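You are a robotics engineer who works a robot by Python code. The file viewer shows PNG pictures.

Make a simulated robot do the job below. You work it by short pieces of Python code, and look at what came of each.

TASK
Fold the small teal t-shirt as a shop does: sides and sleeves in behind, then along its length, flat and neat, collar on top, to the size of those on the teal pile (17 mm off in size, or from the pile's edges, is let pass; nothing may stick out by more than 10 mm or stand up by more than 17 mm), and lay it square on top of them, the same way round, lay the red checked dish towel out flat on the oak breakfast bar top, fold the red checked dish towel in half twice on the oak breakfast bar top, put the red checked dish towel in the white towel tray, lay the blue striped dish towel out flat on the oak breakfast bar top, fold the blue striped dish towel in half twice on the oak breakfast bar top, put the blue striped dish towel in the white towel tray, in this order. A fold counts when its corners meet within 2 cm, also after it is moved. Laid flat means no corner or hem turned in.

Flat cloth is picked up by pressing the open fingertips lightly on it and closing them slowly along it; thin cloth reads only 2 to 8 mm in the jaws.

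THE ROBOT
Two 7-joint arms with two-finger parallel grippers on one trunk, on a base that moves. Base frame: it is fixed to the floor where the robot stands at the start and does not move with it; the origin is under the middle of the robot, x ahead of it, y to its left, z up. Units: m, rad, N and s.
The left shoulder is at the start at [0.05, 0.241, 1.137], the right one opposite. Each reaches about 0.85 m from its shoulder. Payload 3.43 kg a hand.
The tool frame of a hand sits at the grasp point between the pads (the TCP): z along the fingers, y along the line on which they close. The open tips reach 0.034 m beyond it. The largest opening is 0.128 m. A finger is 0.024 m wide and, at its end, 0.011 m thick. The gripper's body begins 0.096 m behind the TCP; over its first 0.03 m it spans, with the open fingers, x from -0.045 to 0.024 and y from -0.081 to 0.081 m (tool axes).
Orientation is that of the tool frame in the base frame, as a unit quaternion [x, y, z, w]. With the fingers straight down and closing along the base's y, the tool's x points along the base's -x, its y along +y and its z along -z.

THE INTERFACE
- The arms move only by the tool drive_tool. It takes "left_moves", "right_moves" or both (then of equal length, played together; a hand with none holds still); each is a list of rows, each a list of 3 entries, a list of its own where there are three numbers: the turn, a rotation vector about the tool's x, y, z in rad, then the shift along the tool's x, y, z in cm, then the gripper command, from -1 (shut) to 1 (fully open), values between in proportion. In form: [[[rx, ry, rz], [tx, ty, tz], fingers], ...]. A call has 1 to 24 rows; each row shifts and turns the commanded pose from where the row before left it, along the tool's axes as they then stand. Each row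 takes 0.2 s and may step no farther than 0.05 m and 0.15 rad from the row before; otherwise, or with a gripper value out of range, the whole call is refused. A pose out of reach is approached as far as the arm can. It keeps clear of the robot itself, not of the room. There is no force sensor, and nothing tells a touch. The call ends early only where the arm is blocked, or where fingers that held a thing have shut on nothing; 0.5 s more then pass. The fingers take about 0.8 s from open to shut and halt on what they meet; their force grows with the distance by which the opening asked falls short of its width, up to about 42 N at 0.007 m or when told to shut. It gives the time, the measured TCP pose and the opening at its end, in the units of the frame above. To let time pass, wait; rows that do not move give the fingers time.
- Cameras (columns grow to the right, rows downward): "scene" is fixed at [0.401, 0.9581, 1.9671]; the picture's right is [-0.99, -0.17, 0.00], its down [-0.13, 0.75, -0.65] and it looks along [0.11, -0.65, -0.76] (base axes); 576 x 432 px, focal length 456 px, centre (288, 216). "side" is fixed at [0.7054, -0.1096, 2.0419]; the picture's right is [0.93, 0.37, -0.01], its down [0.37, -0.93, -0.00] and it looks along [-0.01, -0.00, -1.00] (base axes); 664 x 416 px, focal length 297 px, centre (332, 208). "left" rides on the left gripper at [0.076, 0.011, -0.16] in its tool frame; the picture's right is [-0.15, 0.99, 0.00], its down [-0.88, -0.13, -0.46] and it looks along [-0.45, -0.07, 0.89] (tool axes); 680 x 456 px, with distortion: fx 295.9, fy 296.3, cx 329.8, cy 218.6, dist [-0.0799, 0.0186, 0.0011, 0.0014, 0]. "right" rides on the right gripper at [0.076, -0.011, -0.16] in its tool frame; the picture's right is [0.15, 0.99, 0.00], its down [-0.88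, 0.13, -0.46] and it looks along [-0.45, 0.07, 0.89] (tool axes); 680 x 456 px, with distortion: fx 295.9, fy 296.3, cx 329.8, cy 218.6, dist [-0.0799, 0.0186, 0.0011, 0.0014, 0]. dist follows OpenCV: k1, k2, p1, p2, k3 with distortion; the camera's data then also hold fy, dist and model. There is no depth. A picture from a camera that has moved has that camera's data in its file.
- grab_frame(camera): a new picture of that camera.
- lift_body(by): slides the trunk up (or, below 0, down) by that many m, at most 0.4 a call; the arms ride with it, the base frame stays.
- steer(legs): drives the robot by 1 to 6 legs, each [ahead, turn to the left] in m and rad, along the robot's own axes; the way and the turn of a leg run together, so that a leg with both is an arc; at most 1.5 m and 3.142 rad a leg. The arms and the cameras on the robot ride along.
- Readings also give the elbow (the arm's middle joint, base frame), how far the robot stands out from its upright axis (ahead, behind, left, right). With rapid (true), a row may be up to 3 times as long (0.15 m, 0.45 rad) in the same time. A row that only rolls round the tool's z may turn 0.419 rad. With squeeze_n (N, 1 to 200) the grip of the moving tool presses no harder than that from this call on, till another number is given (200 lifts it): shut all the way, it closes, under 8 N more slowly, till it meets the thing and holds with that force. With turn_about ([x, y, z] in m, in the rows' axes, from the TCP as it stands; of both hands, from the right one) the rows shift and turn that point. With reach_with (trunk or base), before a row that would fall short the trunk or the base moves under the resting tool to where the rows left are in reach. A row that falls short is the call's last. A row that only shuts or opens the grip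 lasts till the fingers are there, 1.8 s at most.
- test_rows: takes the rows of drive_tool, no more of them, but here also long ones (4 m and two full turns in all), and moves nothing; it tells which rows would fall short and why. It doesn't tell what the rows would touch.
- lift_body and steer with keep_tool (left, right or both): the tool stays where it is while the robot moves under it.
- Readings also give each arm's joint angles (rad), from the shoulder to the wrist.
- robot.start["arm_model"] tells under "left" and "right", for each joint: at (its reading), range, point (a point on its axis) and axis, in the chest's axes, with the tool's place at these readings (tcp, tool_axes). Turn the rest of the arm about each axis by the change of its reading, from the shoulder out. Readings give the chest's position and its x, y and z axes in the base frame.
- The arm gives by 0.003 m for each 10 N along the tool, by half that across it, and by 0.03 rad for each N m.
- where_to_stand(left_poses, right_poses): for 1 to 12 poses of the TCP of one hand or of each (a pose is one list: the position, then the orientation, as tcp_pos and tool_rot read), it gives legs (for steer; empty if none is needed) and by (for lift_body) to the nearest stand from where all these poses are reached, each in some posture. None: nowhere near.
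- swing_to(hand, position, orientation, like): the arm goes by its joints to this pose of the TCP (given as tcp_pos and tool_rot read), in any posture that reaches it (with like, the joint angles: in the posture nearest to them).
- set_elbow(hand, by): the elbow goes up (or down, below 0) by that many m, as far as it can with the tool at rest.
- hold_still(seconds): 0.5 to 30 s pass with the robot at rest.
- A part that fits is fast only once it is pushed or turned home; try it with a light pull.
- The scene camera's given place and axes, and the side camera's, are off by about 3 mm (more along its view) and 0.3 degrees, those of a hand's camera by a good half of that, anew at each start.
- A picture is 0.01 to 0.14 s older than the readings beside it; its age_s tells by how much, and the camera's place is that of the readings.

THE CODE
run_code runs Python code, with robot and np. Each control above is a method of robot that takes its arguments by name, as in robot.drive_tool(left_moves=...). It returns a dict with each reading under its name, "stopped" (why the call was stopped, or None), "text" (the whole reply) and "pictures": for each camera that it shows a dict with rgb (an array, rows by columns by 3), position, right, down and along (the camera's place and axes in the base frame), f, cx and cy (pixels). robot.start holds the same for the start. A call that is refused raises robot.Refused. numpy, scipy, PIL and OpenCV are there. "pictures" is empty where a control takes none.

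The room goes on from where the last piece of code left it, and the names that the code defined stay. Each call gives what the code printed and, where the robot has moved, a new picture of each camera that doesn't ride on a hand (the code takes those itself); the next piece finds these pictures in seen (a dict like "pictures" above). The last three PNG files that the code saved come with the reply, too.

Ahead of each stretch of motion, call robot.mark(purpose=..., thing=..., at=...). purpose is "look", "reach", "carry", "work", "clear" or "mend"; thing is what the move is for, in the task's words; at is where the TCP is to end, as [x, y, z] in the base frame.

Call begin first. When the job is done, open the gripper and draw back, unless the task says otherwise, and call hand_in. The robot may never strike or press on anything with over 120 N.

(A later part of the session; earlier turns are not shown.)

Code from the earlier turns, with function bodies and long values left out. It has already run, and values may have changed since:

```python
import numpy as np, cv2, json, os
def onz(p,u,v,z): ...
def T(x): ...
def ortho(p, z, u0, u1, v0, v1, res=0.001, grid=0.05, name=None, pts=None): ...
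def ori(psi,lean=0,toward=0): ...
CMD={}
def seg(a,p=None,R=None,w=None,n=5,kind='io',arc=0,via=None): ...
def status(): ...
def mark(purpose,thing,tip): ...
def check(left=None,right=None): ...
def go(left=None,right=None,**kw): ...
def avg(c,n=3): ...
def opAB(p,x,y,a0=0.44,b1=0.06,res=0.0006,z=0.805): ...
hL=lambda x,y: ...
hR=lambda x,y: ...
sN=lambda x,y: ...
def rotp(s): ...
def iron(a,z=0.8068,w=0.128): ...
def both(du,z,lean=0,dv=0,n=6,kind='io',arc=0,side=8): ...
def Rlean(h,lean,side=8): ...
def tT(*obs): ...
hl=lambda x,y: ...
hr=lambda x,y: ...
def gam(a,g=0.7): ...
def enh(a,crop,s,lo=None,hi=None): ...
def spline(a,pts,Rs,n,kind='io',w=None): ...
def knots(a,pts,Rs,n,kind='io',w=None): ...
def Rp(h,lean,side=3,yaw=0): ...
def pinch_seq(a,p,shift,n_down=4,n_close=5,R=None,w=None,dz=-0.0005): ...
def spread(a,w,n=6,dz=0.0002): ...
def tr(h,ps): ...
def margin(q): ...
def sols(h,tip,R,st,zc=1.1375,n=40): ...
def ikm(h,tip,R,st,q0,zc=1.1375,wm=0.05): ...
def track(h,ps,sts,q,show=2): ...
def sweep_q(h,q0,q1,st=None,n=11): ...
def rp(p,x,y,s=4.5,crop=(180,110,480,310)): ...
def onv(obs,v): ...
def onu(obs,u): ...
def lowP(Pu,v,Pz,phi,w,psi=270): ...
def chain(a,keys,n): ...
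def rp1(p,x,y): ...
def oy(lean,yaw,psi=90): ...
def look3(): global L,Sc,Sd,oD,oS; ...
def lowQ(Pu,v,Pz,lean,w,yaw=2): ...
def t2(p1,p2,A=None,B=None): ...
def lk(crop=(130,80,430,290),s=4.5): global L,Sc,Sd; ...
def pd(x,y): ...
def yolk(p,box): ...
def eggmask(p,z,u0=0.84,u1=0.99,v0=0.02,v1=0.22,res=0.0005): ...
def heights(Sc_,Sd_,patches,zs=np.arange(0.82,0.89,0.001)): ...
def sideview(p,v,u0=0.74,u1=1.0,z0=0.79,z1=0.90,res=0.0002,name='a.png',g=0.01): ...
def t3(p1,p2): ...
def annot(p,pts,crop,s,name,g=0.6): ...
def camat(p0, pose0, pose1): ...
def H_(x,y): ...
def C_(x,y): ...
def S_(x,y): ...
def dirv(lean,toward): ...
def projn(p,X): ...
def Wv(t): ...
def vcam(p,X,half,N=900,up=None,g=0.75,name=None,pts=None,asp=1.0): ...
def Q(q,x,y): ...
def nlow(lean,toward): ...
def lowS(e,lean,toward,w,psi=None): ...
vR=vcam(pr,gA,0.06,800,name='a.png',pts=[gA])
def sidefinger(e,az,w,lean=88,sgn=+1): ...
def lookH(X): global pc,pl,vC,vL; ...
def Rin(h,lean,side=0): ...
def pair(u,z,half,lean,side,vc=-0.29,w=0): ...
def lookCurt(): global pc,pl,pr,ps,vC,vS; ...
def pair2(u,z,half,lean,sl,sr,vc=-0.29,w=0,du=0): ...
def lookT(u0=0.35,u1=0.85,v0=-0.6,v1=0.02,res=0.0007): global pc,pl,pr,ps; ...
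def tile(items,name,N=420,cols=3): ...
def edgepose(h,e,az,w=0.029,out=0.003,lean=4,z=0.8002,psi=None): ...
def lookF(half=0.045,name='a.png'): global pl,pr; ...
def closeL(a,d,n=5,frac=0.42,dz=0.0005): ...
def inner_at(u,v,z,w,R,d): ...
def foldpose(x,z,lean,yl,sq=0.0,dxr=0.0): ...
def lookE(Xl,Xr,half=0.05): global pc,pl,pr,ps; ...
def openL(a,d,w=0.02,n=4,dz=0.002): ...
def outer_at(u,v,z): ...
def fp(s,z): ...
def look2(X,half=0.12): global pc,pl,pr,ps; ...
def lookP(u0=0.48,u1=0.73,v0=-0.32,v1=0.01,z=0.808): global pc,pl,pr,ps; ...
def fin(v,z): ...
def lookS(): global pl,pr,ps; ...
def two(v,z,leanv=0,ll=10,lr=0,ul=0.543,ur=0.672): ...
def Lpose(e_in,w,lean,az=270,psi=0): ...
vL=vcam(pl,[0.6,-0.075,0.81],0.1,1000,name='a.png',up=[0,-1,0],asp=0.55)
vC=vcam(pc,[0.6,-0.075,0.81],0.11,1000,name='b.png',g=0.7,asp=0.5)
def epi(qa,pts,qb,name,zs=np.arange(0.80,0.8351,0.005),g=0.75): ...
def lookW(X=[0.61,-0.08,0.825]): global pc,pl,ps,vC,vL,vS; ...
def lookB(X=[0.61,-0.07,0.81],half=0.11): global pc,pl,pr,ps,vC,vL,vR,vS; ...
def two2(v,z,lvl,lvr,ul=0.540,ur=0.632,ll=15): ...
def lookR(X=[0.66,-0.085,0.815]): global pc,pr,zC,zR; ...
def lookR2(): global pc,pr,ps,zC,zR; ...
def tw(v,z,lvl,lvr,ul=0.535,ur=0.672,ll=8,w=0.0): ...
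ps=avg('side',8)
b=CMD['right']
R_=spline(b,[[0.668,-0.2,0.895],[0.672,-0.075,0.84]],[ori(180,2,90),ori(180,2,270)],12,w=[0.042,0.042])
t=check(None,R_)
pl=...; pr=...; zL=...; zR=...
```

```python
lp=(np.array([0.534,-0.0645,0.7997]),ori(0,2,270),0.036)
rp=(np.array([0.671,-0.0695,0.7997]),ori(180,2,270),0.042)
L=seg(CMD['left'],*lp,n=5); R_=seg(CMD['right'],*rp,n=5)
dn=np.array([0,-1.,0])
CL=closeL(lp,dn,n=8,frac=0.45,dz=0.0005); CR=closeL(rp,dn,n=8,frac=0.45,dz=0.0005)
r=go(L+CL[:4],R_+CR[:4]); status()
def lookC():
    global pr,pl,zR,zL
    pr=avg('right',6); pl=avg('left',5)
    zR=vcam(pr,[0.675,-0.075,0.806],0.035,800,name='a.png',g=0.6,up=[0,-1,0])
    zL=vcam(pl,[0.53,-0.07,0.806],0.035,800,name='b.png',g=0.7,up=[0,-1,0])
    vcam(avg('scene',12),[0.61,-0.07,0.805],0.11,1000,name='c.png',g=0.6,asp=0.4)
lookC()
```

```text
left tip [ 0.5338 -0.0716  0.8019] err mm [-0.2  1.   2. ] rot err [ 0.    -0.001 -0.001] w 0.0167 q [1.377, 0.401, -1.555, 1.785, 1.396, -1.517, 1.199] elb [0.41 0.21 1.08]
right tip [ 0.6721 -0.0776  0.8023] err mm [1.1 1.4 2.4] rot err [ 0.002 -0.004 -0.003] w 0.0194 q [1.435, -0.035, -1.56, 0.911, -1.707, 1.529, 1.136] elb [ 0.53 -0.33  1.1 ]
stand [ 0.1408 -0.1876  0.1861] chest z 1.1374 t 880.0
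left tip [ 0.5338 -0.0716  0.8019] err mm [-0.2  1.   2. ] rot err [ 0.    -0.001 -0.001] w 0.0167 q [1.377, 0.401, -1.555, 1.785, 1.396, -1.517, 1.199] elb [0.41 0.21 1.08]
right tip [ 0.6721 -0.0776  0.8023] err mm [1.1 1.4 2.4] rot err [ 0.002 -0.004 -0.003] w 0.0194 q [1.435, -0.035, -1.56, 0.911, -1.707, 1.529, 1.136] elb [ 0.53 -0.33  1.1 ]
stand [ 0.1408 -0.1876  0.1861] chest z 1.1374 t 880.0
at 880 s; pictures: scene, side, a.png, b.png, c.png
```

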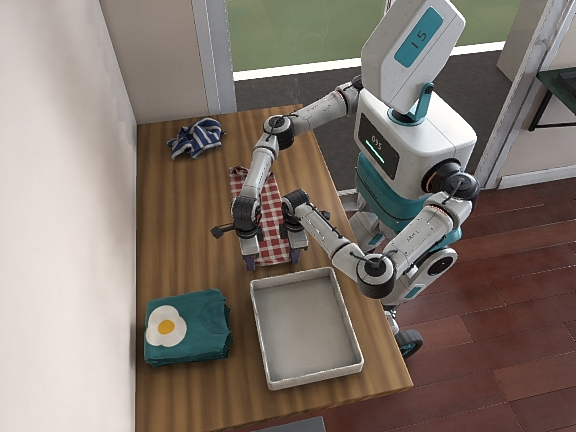

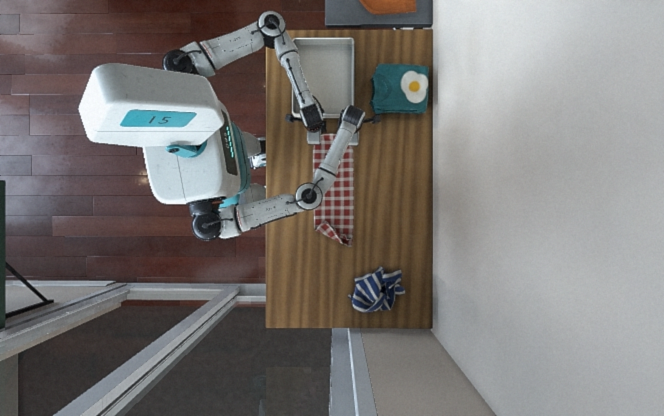

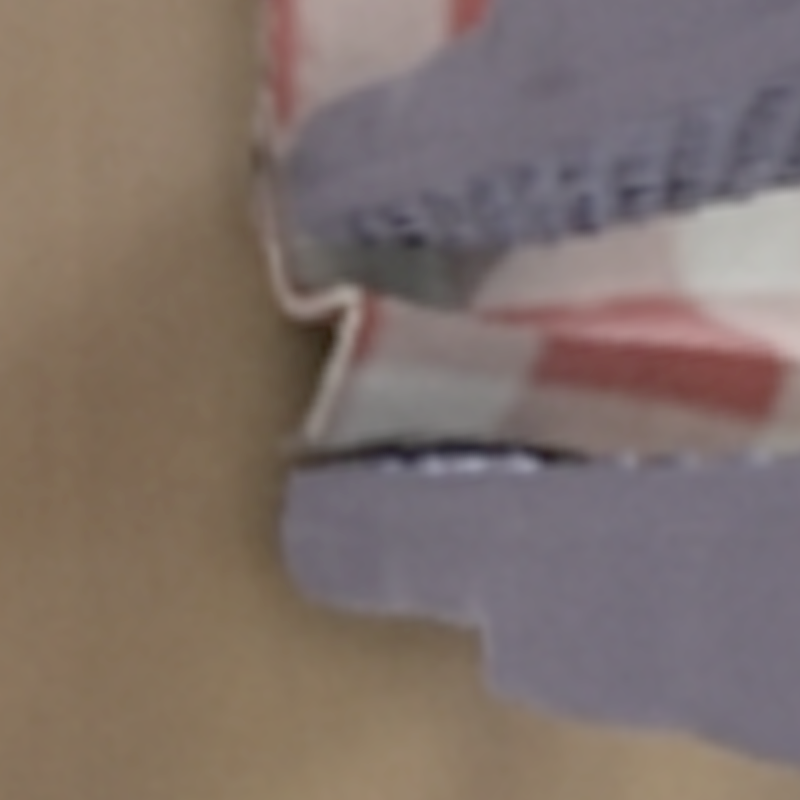

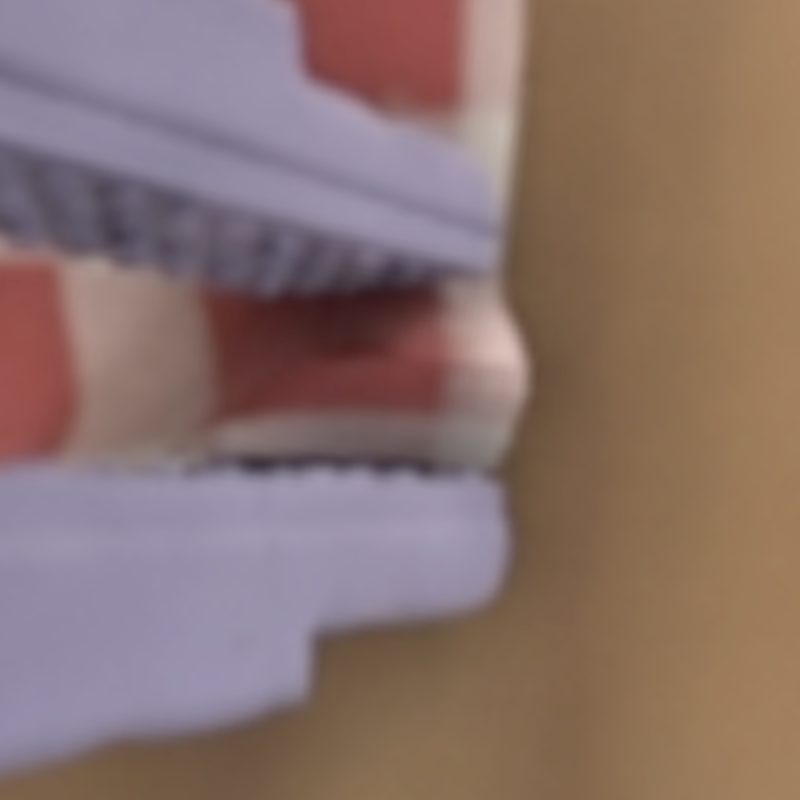

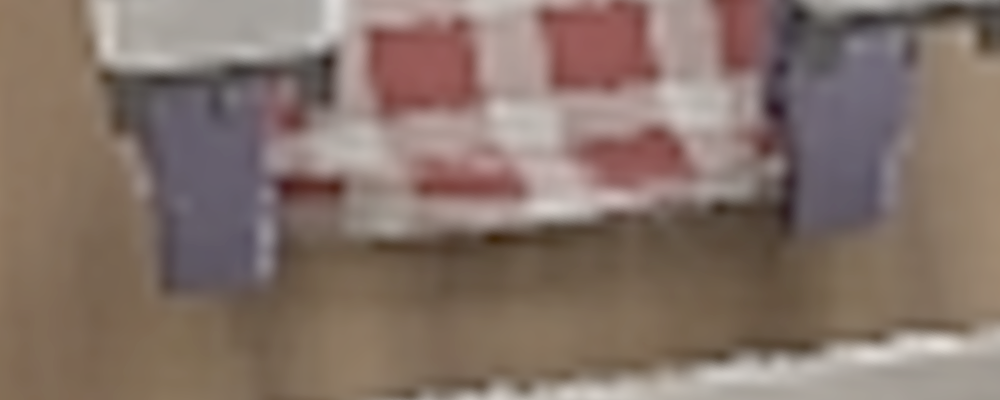

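```python
r=go(CL[4:],CR[4:]); print(r['left_gripper_width'],r['right_gripper_width'])
L=seg(CMD['left'],CMD['left'][0]+np.array([0,-0.004,0.035]),n=5); R_=seg(CMD['right'],CMD['right'][0]+np.array([0,-0.004,0.035]),n=5)
mark('mend','red checked dish towel',L[-1][0])
r=go(L,R_); status()
pr=avg('right',6); pl=avg('left',5)
zR=vcam(pr,CMD['right'][0]+np.array([0.005,-0.01,0]),0.04,800,name='a.png',g=0.6,up=[0,-1,0])
zL=vcam(pl,CMD['left'][0]+np.array([-0.005,-0.01,0]),0.04,800,name='b.png',g=0.7,up=[0,-1,0])
vcam(avg('scene',12),[0.61,-0.09,0.83],0.11,1000,name='c.png',g=0.6,asp=0.4);
```

```text
left tip [ 0.5349 -0.0797  0.8027] err mm [0.9 1.  2.5] rot err [ 0.004 -0.004  0.001] w 0.003 q [1.379, 0.374, -1.555, 1.772, 1.393, -1.522, 1.215] elb [0.41 0.2  1.08]
right tip [ 0.6709 -0.086   0.8031] err mm [-0.1  2.4  2.9] rot err [ 0.006 -0.003  0.001] w 0.0046 q [1.433, 0.005, -1.557, 0.963, -1.703, 1.529, 1.147] elb [ 0.53 -0.34  1.1 ]
stand [ 0.1408 -0.1876  0.1861] chest z 1.1374 t 881.3
0.003 0.0046
left tip [ 0.5342 -0.0845  0.8362] err mm [0.2 0.2 1. ] rot err [0.001 0.005 0.002] w 0.003 q [1.428, 0.361, -1.504, 1.78, 1.456, -1.583, 1.229] elb [0.42 0.2  1.1 ]
right tip [ 0.6722 -0.0926  0.8357] err mm [ 1.2 -0.2  0.5] rot err [ 0.002  0.    -0.001] w 0.0025 q [1.485, 0.031, -1.532, 1.007, -1.676, 1.587, 1.161] elb [ 0.53 -0.35  1.11]
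stand [ 0.1408 -0.1876  0.1861] chest z 1.1373 t 882.9
left tip [ 0.5342 -0.0845  0.8362] err mm [0.2 0.2 1. ] rot err [0.001 0.005 0.002] w 0.003 q [1.428, 0.361, -1.504, 1.78, 1.456, -1.583, 1.229] elb [0.42 0.2  1.1 ]
right tip [ 0.6722 -0.0926  0.8357] err mm [ 1.2 -0.2  0.5] rot err [ 0.002  0.    -0.001] w 0.0025 q [1.485, 0.031, -1.532, 1.007, -1.676, 1.587, 1.161] elb [ 0.53 -0.35  1.11]
stand [ 0.1408 -0.1876  0.1861] chest z 1.1373 t 882.9
at 883 s; pictures: scene, side, a.png, b.png, c.png
```

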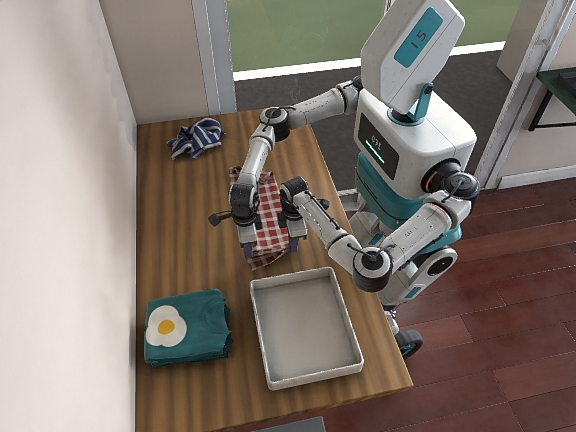

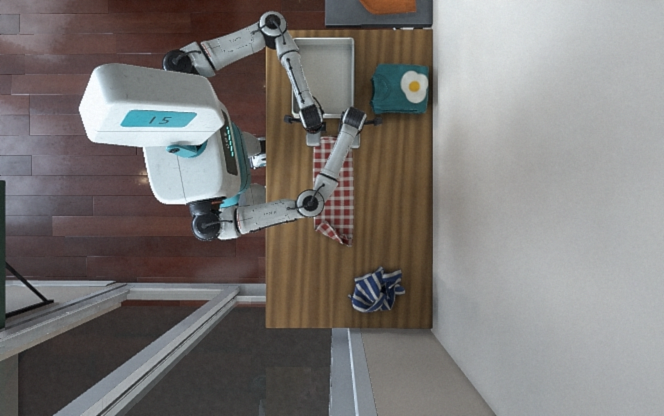

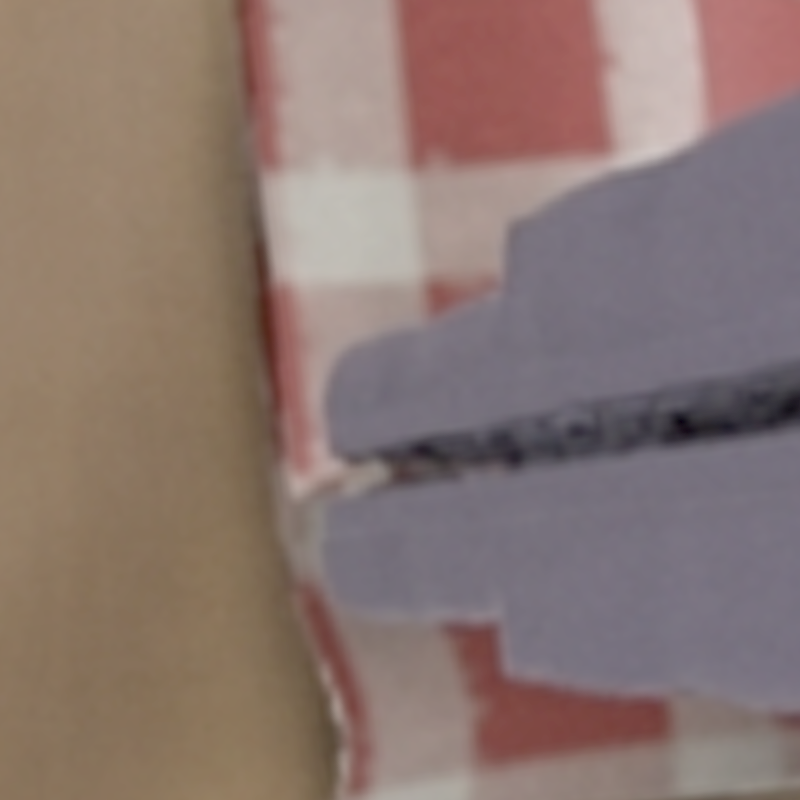

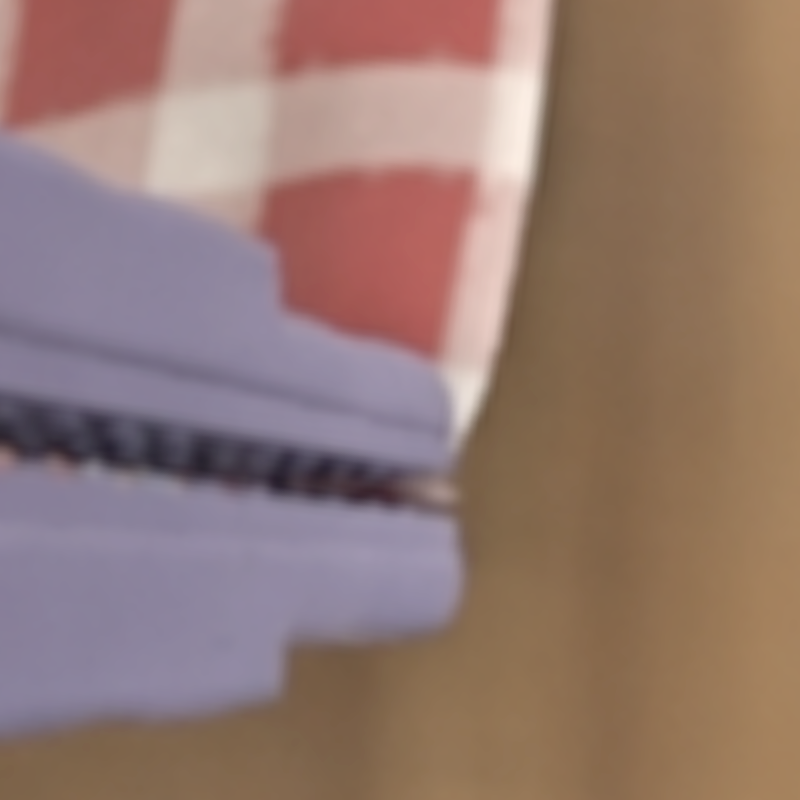

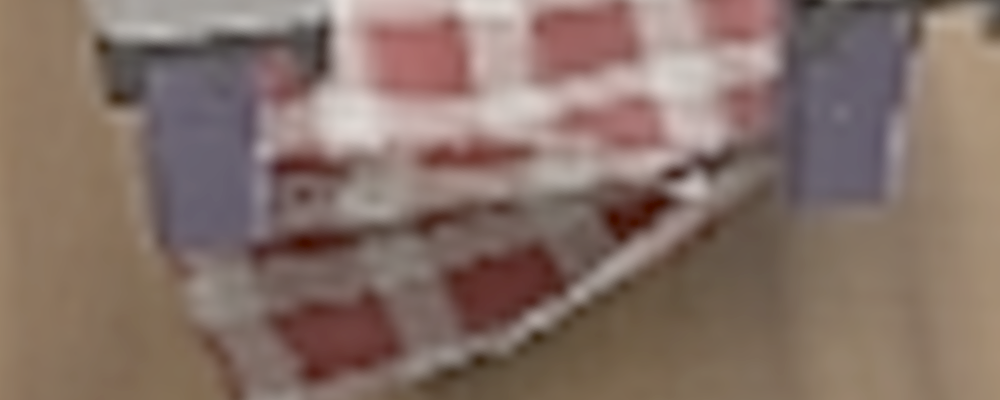

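```python
mark('mend','red checked dish towel',[0.645,-0.07,0.85])
b=CMD['right']
R_=seg(b,[0.667,-0.089,0.812],n=4)
R_+=seg(R_[-1],[0.667,-0.071,0.814],None,0.04,n=4,kind='l')
R_+=spline(R_[-1],[[0.665,-0.068,0.835],[0.655,-0.068,0.865]],[ori(180,2,270)]*2,5)
a=CMD['left']
L=[a]*9+seg(a,[0.536,-0.085,0.85],two(0,0,2,6)[0][1],n=4)
r=go(L,R_); status()
lookB([0.62,-0.075,0.82],0.09)
```

```text
left tip [ 0.5354 -0.0846  0.8508] err mm [-0.6  0.4  0.8] rot err [0.001 0.003 0.002] w 0.003 q [1.466, 0.394, -1.517, 1.894, 1.395, -1.555, 1.311] elb [0.41 0.21 1.11]
right tip [ 0.6563 -0.0683  0.8652] err mm [ 1.3 -0.3  0.2] rot err [ 0.     0.001 -0.001] w 0.0403 q [1.532, -0.031, -1.51, 0.988, -1.649, 1.634, 1.203] elb [ 0.53 -0.33  1.13]
stand [ 0.1408 -0.1876  0.1861] chest z 1.1378 t 885.9
left tip [ 0.5354 -0.0846  0.8508] err mm [-0.6  0.4  0.8] rot err [0.001 0.003 0.002] w 0.003 q [1.466, 0.394, -1.517, 1.894, 1.395, -1.555, 1.311] elb [0.41 0.21 1.11]
right tip [ 0.6563 -0.0683  0.8652] err mm [ 1.3 -0.3  0.2] rot err [ 0.     0.001 -0.001] w 0.0403 q [1.532, -0.031, -1.51, 0.988, -1.649, 1.634, 1.203] elb [ 0.53 -0.33  1.13]
stand [ 0.1408 -0.1876  0.1861] chest z 1.1378 t 885.9
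at 886 s; pictures: scene, side, a.png, b.png, c.png
```

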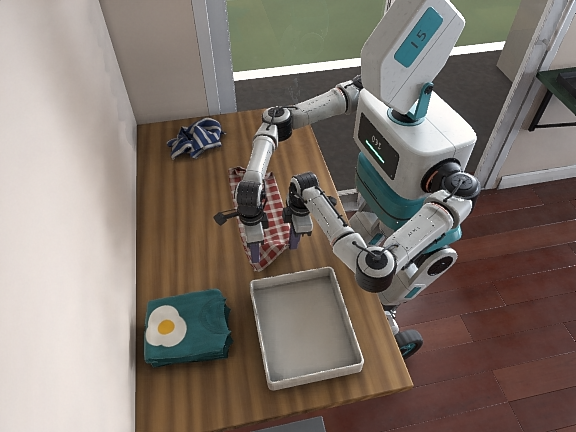

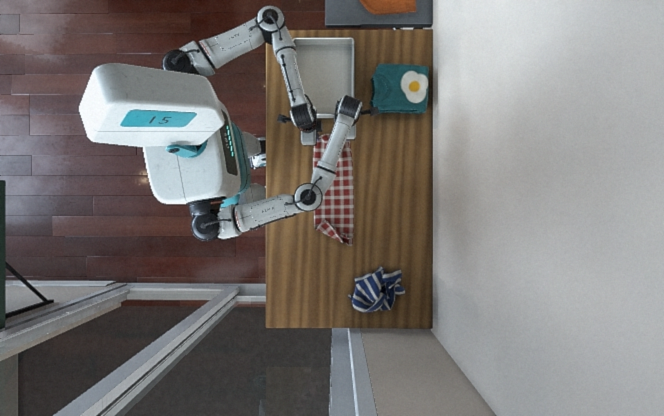

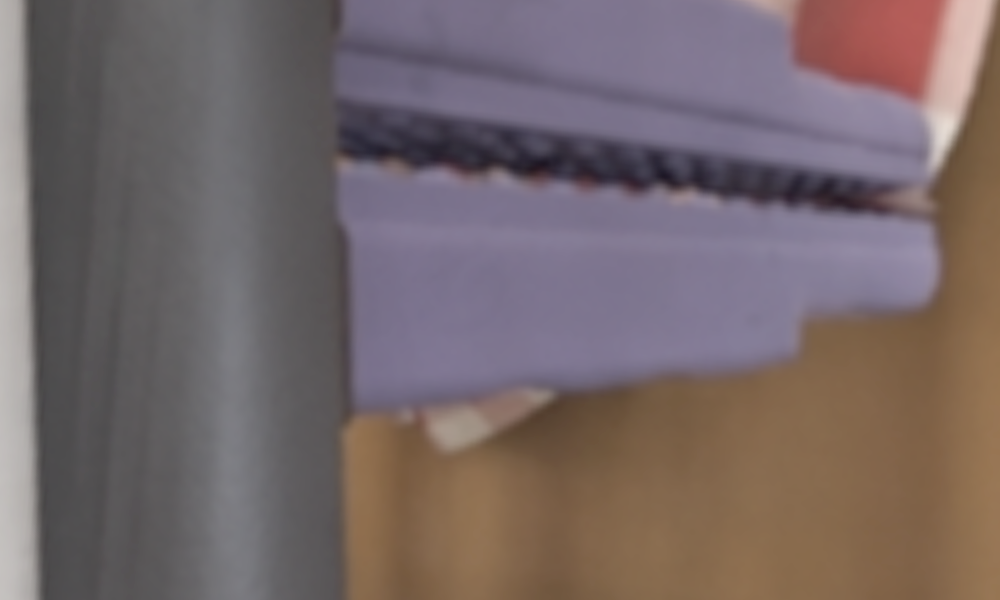

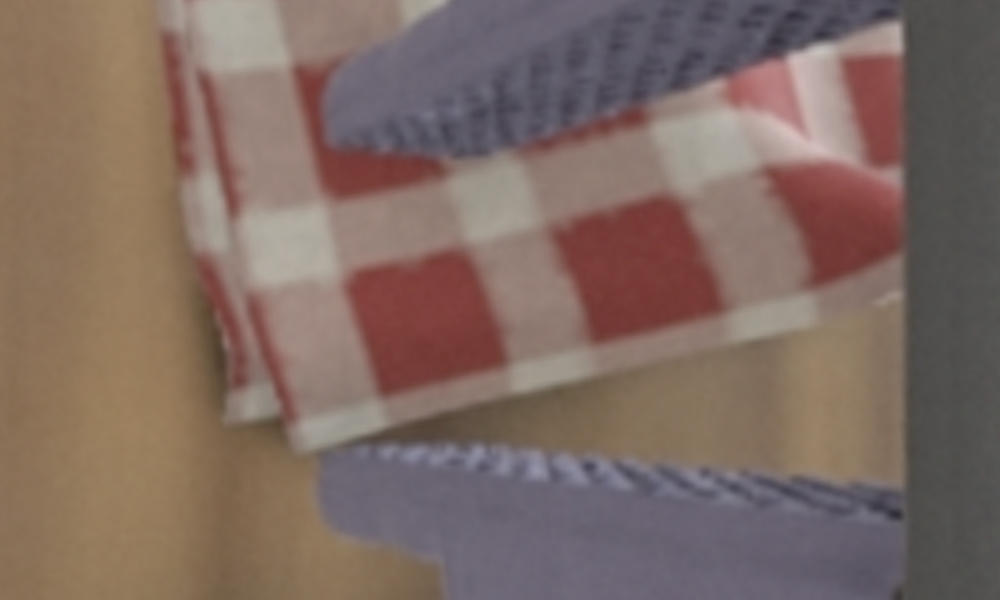

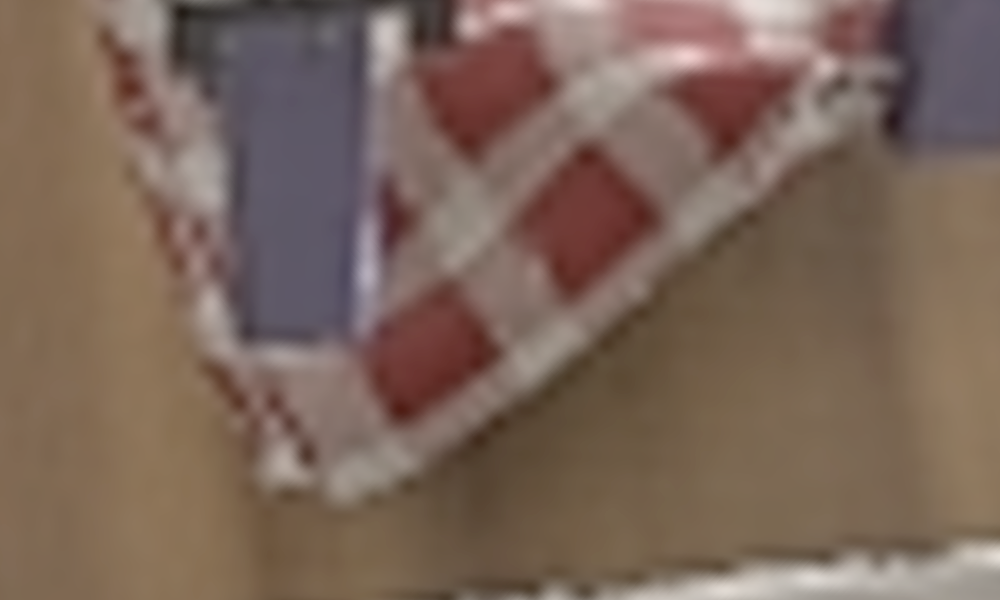

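```python
print('p2 corner',tT(Q(vR,298,452),Q(vC,340,500),Q(vL,447,453)))
print('p2 corner RL',tT(Q(vR,298,452),Q(vL,447,453)))
print('p1 corner',tT(Q(vR,226,423),Q(vC,265,480),Q(vL,402,422)))
print('p1 corner RL',tT(Q(vR,226,423),Q(vL,402,422)))
print('p2 hem .675 inner',tT(Q(vR,387,425),Q(vL,497,432)))
print('p2 hem .637',tT(Q(vR,553,380),Q(vC,548,375)))
print('p2 hem .597',tT(Q(vR,775,333),Q(vC,715,232)))
print('p2 s1 .675',tT(Q(vR,290,248),Q(vC,255,300)))
for z in (0.801,0.805,0.81): print(z,T(onz(vR,226,423,z)).round(4),T(onz(vR,298,452,z)).round(4))
```

```text
p2 corner (array([ 0.6515, -0.047 ,  0.8008]), [0.0007, 0.0018, 0.0023])
p2 corner RL (array([ 0.6509, -0.0464,  0.7996]), [0.0013, 0.0013])
p1 corner (array([ 0.6645, -0.0527,  0.8006]), [0.0003, 0.0021, 0.0023])
p1 corner RL (array([ 0.6641, -0.0519,  0.7989]), [0.001, 0.001])
p2 hem .675 inner (array([ 0.6349, -0.0513,  0.803 ]), [0.0013, 0.0013])
p2 hem .637 (array([ 0.6117, -0.0595,  0.8199]), [0.0025, 0.0025])
p2 hem .597 (array([ 0.5816, -0.0673,  0.847 ]), [0.002, 0.002])
p2 s1 .675 (array([ 0.6619, -0.0811,  0.8215]), [0.0022, 0.0022])
0.801 [ 0.6647 -0.0529  0.801 ] [ 0.6514 -0.0477  0.801 ]
0.805 [ 0.6658 -0.0529  0.805 ] [ 0.6527 -0.0478  0.805 ]
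0.81 [ 0.6671 -0.0528  0.81  ] [ 0.6543 -0.0478  0.81  ]
at 886 s; pictures: none, as the robot has not moved
```

```python
mark('mend','red checked dish towel',[0.63,-0.083,0.803])
a=CMD['left']
L=seg(a,[0.536,-0.085,0.838],two(0,0,2,12)[0][1],n=8)
R_=spline(CMD['right'],[[0.636,-0.064,0.84],[0.629,-0.0655,0.8032]],[ori(180,4,270)]*2,8,w=[0.046,0.046])
R2=seg(R_[-1],[0.629,-0.083,0.8036],ori(180,2,270),0.011,n=5,kind='l')
t=check(L,R_+R2);print(t)
if 'every row' in t:
    r=go(L,R_+R2); status()
    lookB([0.63,-0.075,0.815],0.08)
```

```text
every row is in reach
left tip [ 0.5359 -0.0844  0.8389] err mm [-0.1  0.6  0.9] rot err [-0.004  0.002  0.003] w 0.003 q [1.442, 0.424, -1.555, 1.998, 1.251, -1.513, 1.398] elb [0.41 0.22 1.1 ]
right tip [ 0.6306 -0.0825  0.8044] err mm [1.6 0.5 0.8] rot err [-0.004 -0.001 -0.001] w 0.0089 q [1.433, 0.047, -1.571, 1.164, -1.705, 1.546, 1.307] elb [ 0.53 -0.36  1.1 ]
stand [ 0.1408 -0.1876  0.1861] chest z 1.1378 t 889.0
left tip [ 0.5359 -0.0844  0.8389] err mm [-0.1  0.6  0.9] rot err [-0.004  0.002  0.003] w 0.003 q [1.442, 0.424, -1.555, 1.998, 1.251, -1.513, 1.398] elb [0.41 0.22 1.1 ]
right tip [ 0.6306 -0.0825  0.8044] err mm [1.6 0.5 0.8] rot err [-0.004 -0.001 -0.001] w 0.0089 q [1.433, 0.047, -1.571, 1.164, -1.705, 1.546, 1.307] elb [ 0.53 -0.36  1.1 ]
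stand [ 0.1408 -0.1876  0.1861] chest z 1.1378 t 889.0
at 889 s; pictures: scene, side, a.png, b.png, c.png
```

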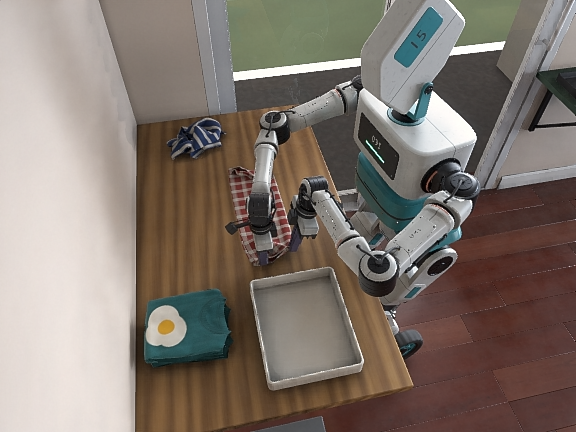

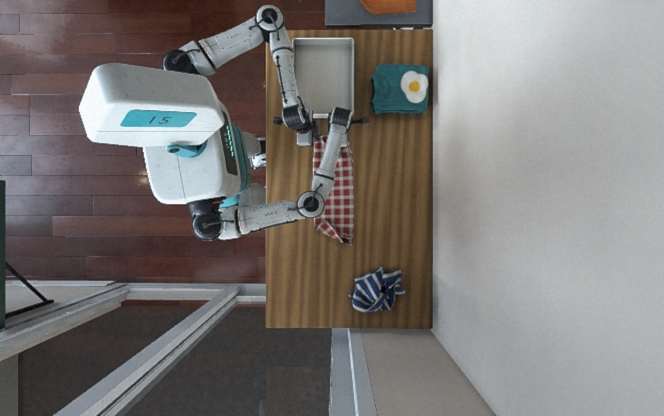

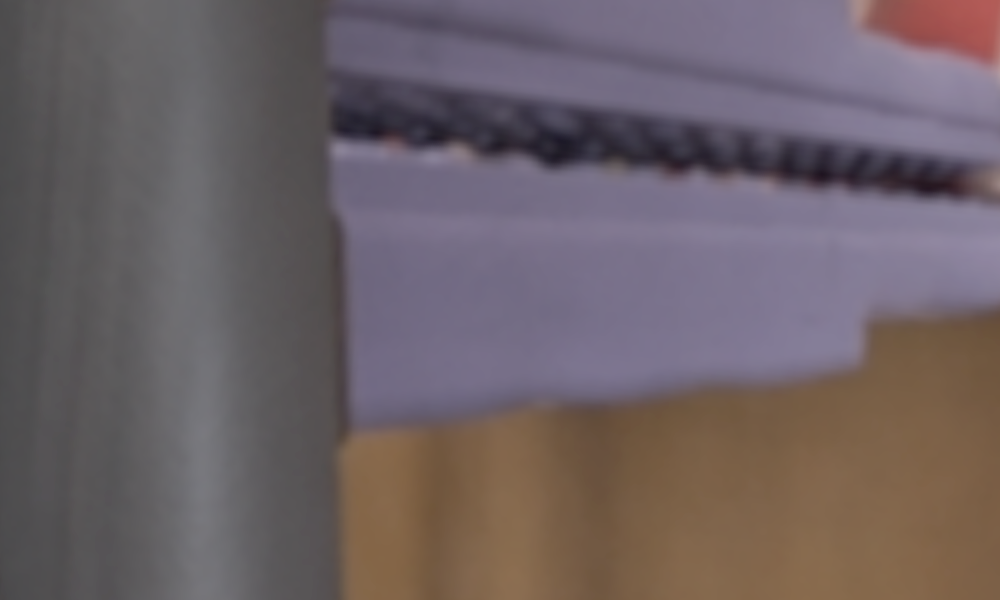

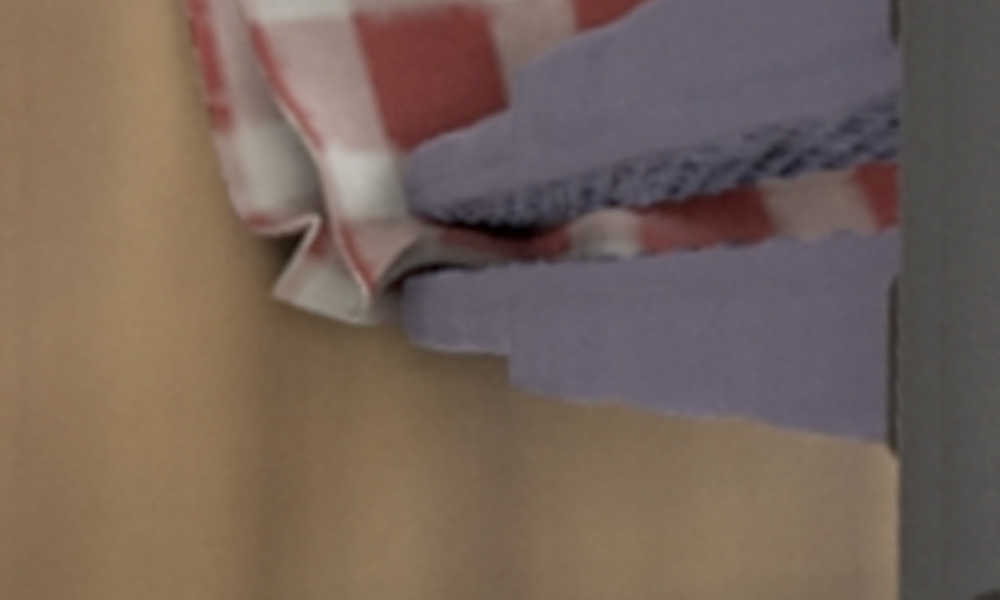

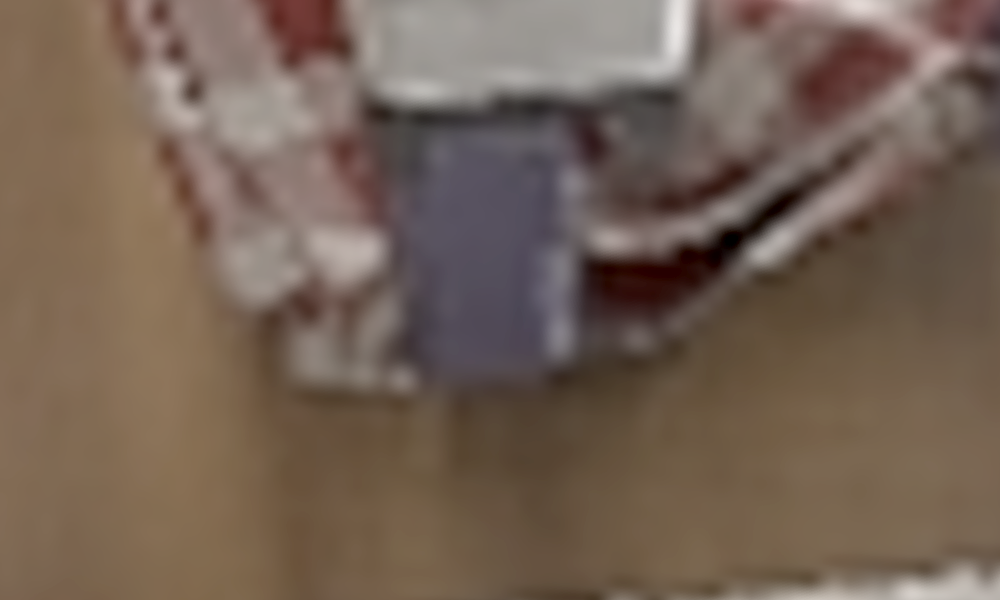

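```python
b=CMD['right']
R_=seg(b,[0.629,-0.086,0.8030],None,0.0,n=3,kind='l'); R_+=[R_[-1]]
r=go(None,R_); print(r['right_gripper_width'])
L=seg(CMD['left'],[0.532,-0.087,0.845],two(0,0,2,10)[0][1],n=6); R_=seg(CMD['right'],[0.645,-0.092,0.85],n=6)
r=go(L,R_); status()
lookB([0.63,-0.09,0.845],0.09)
```

```text
left tip [ 0.5359 -0.0845  0.8389] err mm [-0.1  0.5  0.9] rot err [-0.004  0.002  0.003] w 0.003 q [1.442, 0.422, -1.555, 1.998, 1.251, -1.513, 1.398] elb [0.41 0.22 1.1 ]
right tip [ 0.6309 -0.0856  0.8038] err mm [1.9 0.4 0.8] rot err [-0.004 -0.001 -0.001] w 0.0025 q [1.431, 0.058, -1.573, 1.175, -1.705, 1.546, 1.307] elb [ 0.53 -0.36  1.1 ]
stand [ 0.1408 -0.1876  0.1861] chest z 1.1378 t 890.2
0.0025
left tip [ 0.5322 -0.0868  0.8457] err mm [0.2 0.2 0.7] rot err [ 0.003 -0.007  0.002] w 0.003 q [1.454, 0.408, -1.539, 1.984, 1.293, -1.536, 1.389] elb [0.41 0.21 1.1 ]
right tip [ 0.6463 -0.0914  0.8505] err mm [1.3 0.6 0.5] rot err [-0.004  0.001 -0.001] w 0.0025 q [1.506, 0.065, -1.527, 1.141, -1.655, 1.618, 1.26] elb [ 0.54 -0.36  1.12]
stand [ 0.1408 -0.1876  0.1861] chest z 1.1378 t 891.7
left tip [ 0.5322 -0.0868  0.8457] err mm [0.2 0.2 0.7] rot err [ 0.003 -0.007  0.002] w 0.003 q [1.454, 0.408, -1.539, 1.984, 1.293, -1.536, 1.389] elb [0.41 0.21 1.1 ]
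right tip [ 0.6463 -0.0914  0.8505] err mm [1.3 0.6 0.5] rot err [-0.004  0.001 -0.001] w 0.0025 q [1.506, 0.065, -1.527, 1.141, -1.655, 1.618, 1.26] elb [ 0.54 -0.36  1.12]
stand [ 0.1408 -0.1876  0.1861] chest z 1.1378 t 891.7
at 892 s; pictures: scene, side, a.png, b.png, c.png
```

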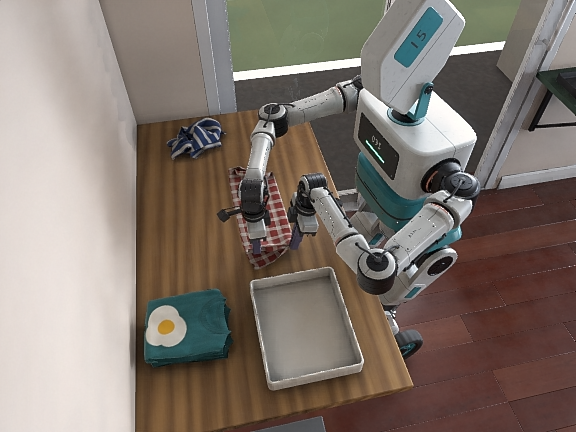

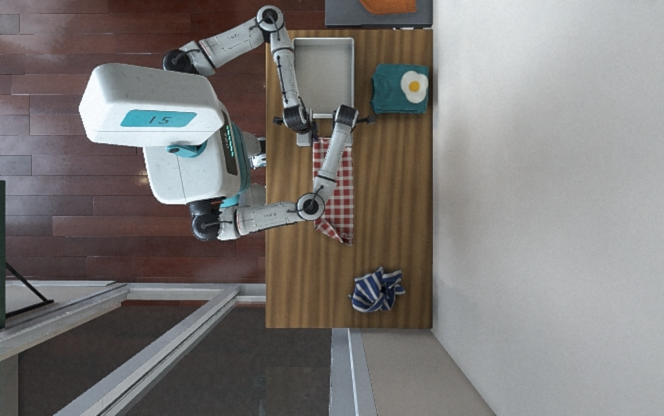

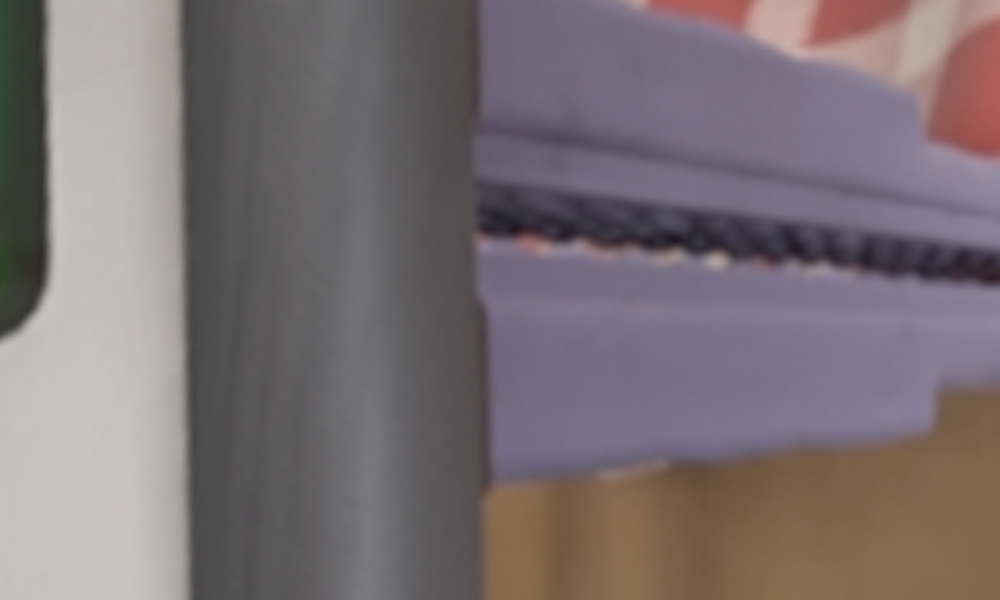

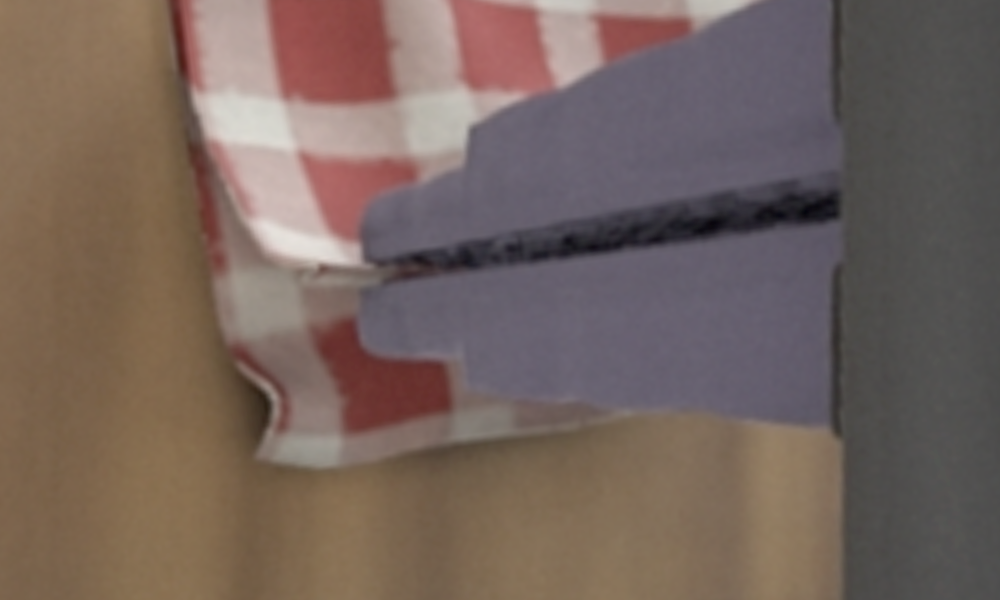

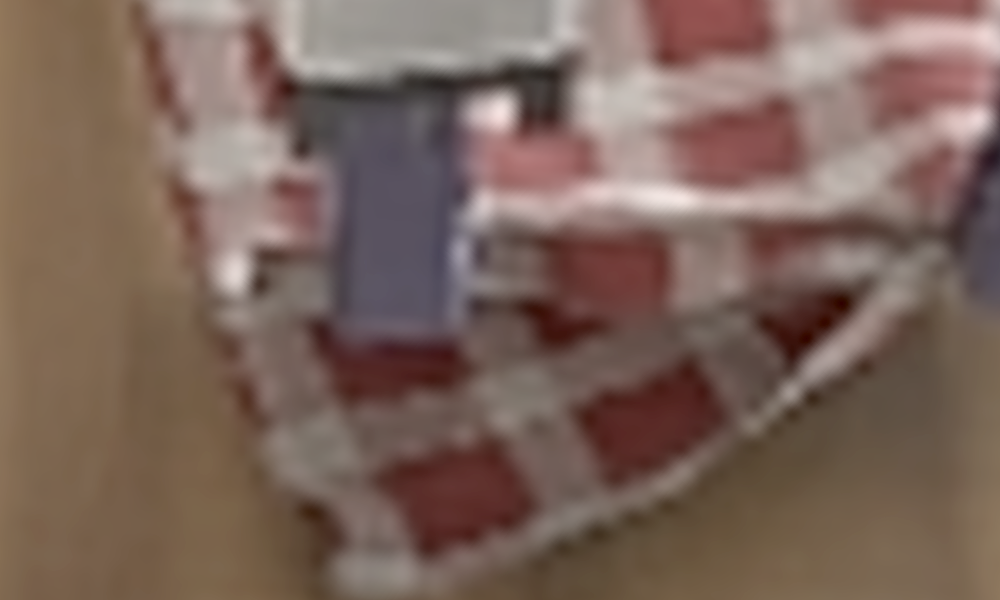

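```python
zR=vcam(pr,[0.655,-0.075,0.803],0.045,900,name='a.png',g=0.6,up=[0,-1,0])
for nm,p_ in (('corner',(258,460)),('ridge',(275,410)),('edge s1',(232,345)),('edge s1b',(215,275)),('hem .675 in',(345,466)),('hem .637',(485,440))):
    print(nm,[T(onz(vR,*p_,z)).round(4) for z in (0.801,0.81)])
print('p2 edge at valley',T(onz(vR,272,262,0.85)).round(4))
print(tT(Q(vR,258,460),Q(vC,335,585)),tT(Q(vR,485,440),Q(vC,570,535)),tT(Q(vR,265,312),Q(vC,315,450)))
```

```text
corner [array([ 0.6627, -0.06  ,  0.801 ]), array([ 0.6649, -0.0605,  0.81  ])]
ridge [array([ 0.6594, -0.0699,  0.801 ]), array([ 0.6617, -0.0701,  0.81  ])]
edge s1 [array([ 0.6682, -0.0829,  0.801 ]), array([ 0.6703, -0.0825,  0.81  ])]
edge s1b [array([ 0.6718, -0.0967,  0.801 ]), array([ 0.6737, -0.0958,  0.81  ])]
hem .675 in [array([ 0.6446, -0.0584,  0.801 ]), array([ 0.6475, -0.0589,  0.81  ])]
hem .637 [array([ 0.613 , -0.0632,  0.801 ]), array([ 0.617 , -0.0636,  0.81  ])]
p2 edge at valley [ 0.673  -0.0944  0.85  ]
(array([ 0.6636, -0.0601,  0.8037]), [0.0002, 0.0002]) (array([ 0.619 , -0.0628,  0.81  ]), [0.0019, 0.0019]) (array([ 0.6637, -0.0891,  0.8061]), [0.0007, 0.0007])
at 892 s; pictures: a.png
```

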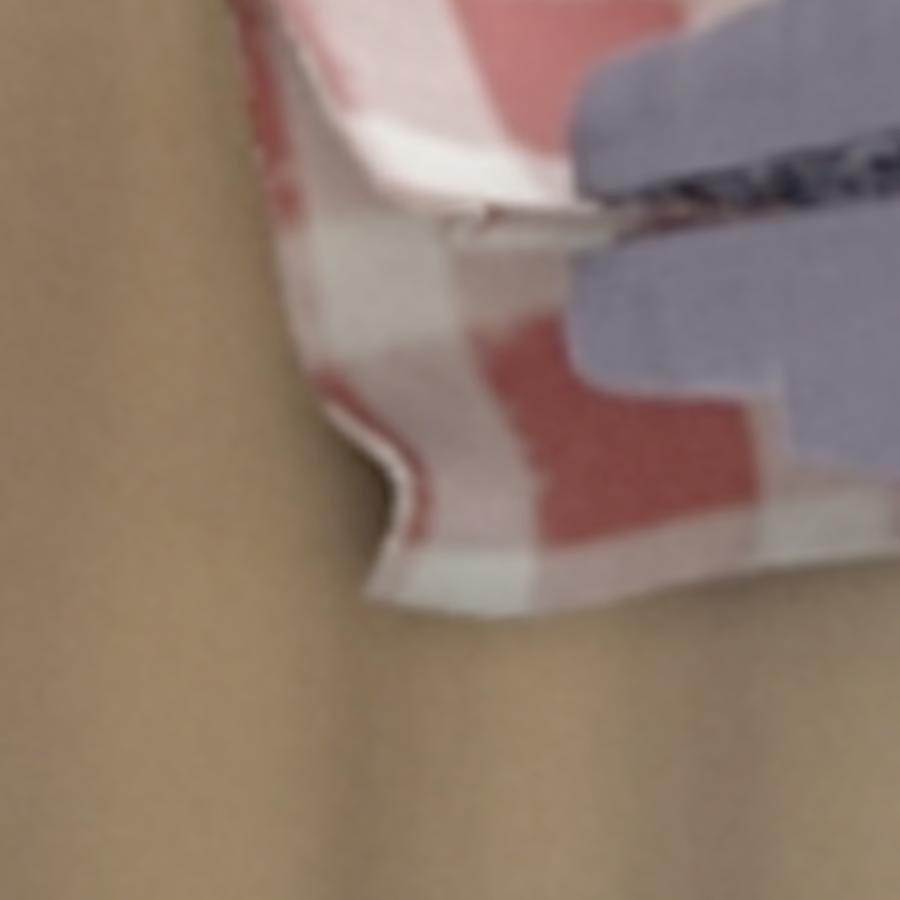

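```python
def pinch2(h_psi,u,v_in,w0,z_in,dz,press,n=8,az=270,w1=0.0):
    """inner fingertip stays at (u,v_in); outer tip kept dz lower than inner; az = inward direction"""
    d=np.array([np.cos(np.radians(az)),np.sin(np.radians(az)),0]);out=[]
    for w in np.linspace(w0,w1,n+1):
        we=max(w,0.004);ln=np.degrees(np.arcsin(dz/(we+0.011)))
        p=np.array([u,v_in,0.])-d*we/2;p[2]=z_in-dz/2-press
        out.append((p,ori(h_psi,ln,az),w))
    return out
mark('mend','red checked dish towel',[0.65,-0.098,0.80])
L=seg(CMD['left'],[0.536,-0.086,0.824],two(0,0,2,9)[0][1],n=6)
R_=seg(CMD['right'],[0.641,-0.098,0.8075],n=6)
PR=pinch2(180,0.649,-0.0995,0.034,0.803,0.0016,0.0028)
R_+=seg(R_[-1],[0.648,PR[0][0][1],0.8075],PR[0][1],0.034,n=4,kind='l')
R_+=seg(R_[-1],*PR[0],n=2)
r=go(L,R_); status()
pr=avg('right',5); vcam(pr,[0.655,-0.08,0.803],0.04,700,name='a.png',g=0.6,up=[0,-1,0])
r=go(None,PR[1:5]); status()
pr=avg('right',5); vcam(pr,[0.655,-0.08,0.803],0.04,700,name='b.png',g=0.6,up=[0,-1,0])
vcam(avg('scene',12),[0.61,-0.08,0.81],0.1,1000,name='c.png',g=0.6,asp=0.45);
```

```text
left tip [ 0.5351 -0.0856  0.8248] err mm [-0.9  0.4  0.8] rot err [0.003 0.004 0.003] w 0.003 q [1.417, 0.403, -1.56, 1.937, 1.278, -1.51, 1.354] elb [0.41 0.21 1.09]
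right tip [ 0.6502 -0.0814  0.8025] err mm [1.2 1.1 3.1] rot err [ 0.003  0.    -0.003] w 0.0344 q [1.433, 0.019, -1.569, 1.058, -1.702, 1.532, 1.229] elb [ 0.53 -0.35  1.1 ]
stand [ 0.1408 -0.1876  0.1861] chest z 1.1379 t 894.4
left tip [ 0.5351 -0.0856  0.8248] err mm [-0.9  0.4  0.8] rot err [0.003 0.004 0.003] w 0.003 q [1.417, 0.403, -1.56, 1.937, 1.278, -1.51, 1.354] elb [0.41 0.21 1.09]
right tip [ 0.6502 -0.0814  0.8025] err mm [1.2 1.1 3.1] rot err [ 0.003  0.    -0.003] w 0.0344 q [1.433, 0.019, -1.569, 1.058, -1.702, 1.532, 1.229] elb [ 0.53 -0.35  1.1 ]
stand [ 0.1408 -0.1876  0.1861] chest z 1.1379 t 894.4
left tip [ 0.5351 -0.0855  0.8246] err mm [-0.9  0.5  0.6] rot err [0.003 0.004 0.003] w 0.003 q [1.415, 0.405, -1.56, 1.937, 1.278, -1.51, 1.354] elb [0.41 0.21 1.09]
right tip [ 0.651  -0.0886  0.8026] err mm [2.  2.4 3.2] rot err [ 0.005 -0.004 -0.   ] w 0.015 q [1.436, 0.028, -1.576, 1.068, -1.705, 1.546, 1.23] elb [ 0.53 -0.35  1.1 ]
stand [ 0.1408 -0.1877  0.1861] chest z 1.1378 t 895.8
left tip [ 0.5351 -0.0855  0.8246] err mm [-0.9  0.5  0.6] rot err [0.003 0.004 0.003] w 0.003 q [1.415, 0.405, -1.56, 1.937, 1.278, -1.51, 1.354] elb [0.41 0.21 1.09]
right tip [ 0.651  -0.0886  0.8026] err mm [2.  2.4 3.2] rot err [ 0.005 -0.004 -0.   ] w 0.015 q [1.436, 0.028, -1.576, 1.068, -1.705, 1.546, 1.23] elb [ 0.53 -0.35  1.1 ]
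stand [ 0.1408 -0.1877  0.1861] chest z 1.1378 t 895.8
at 896 s; pictures: scene, side, a.png, b.png, c.png
```

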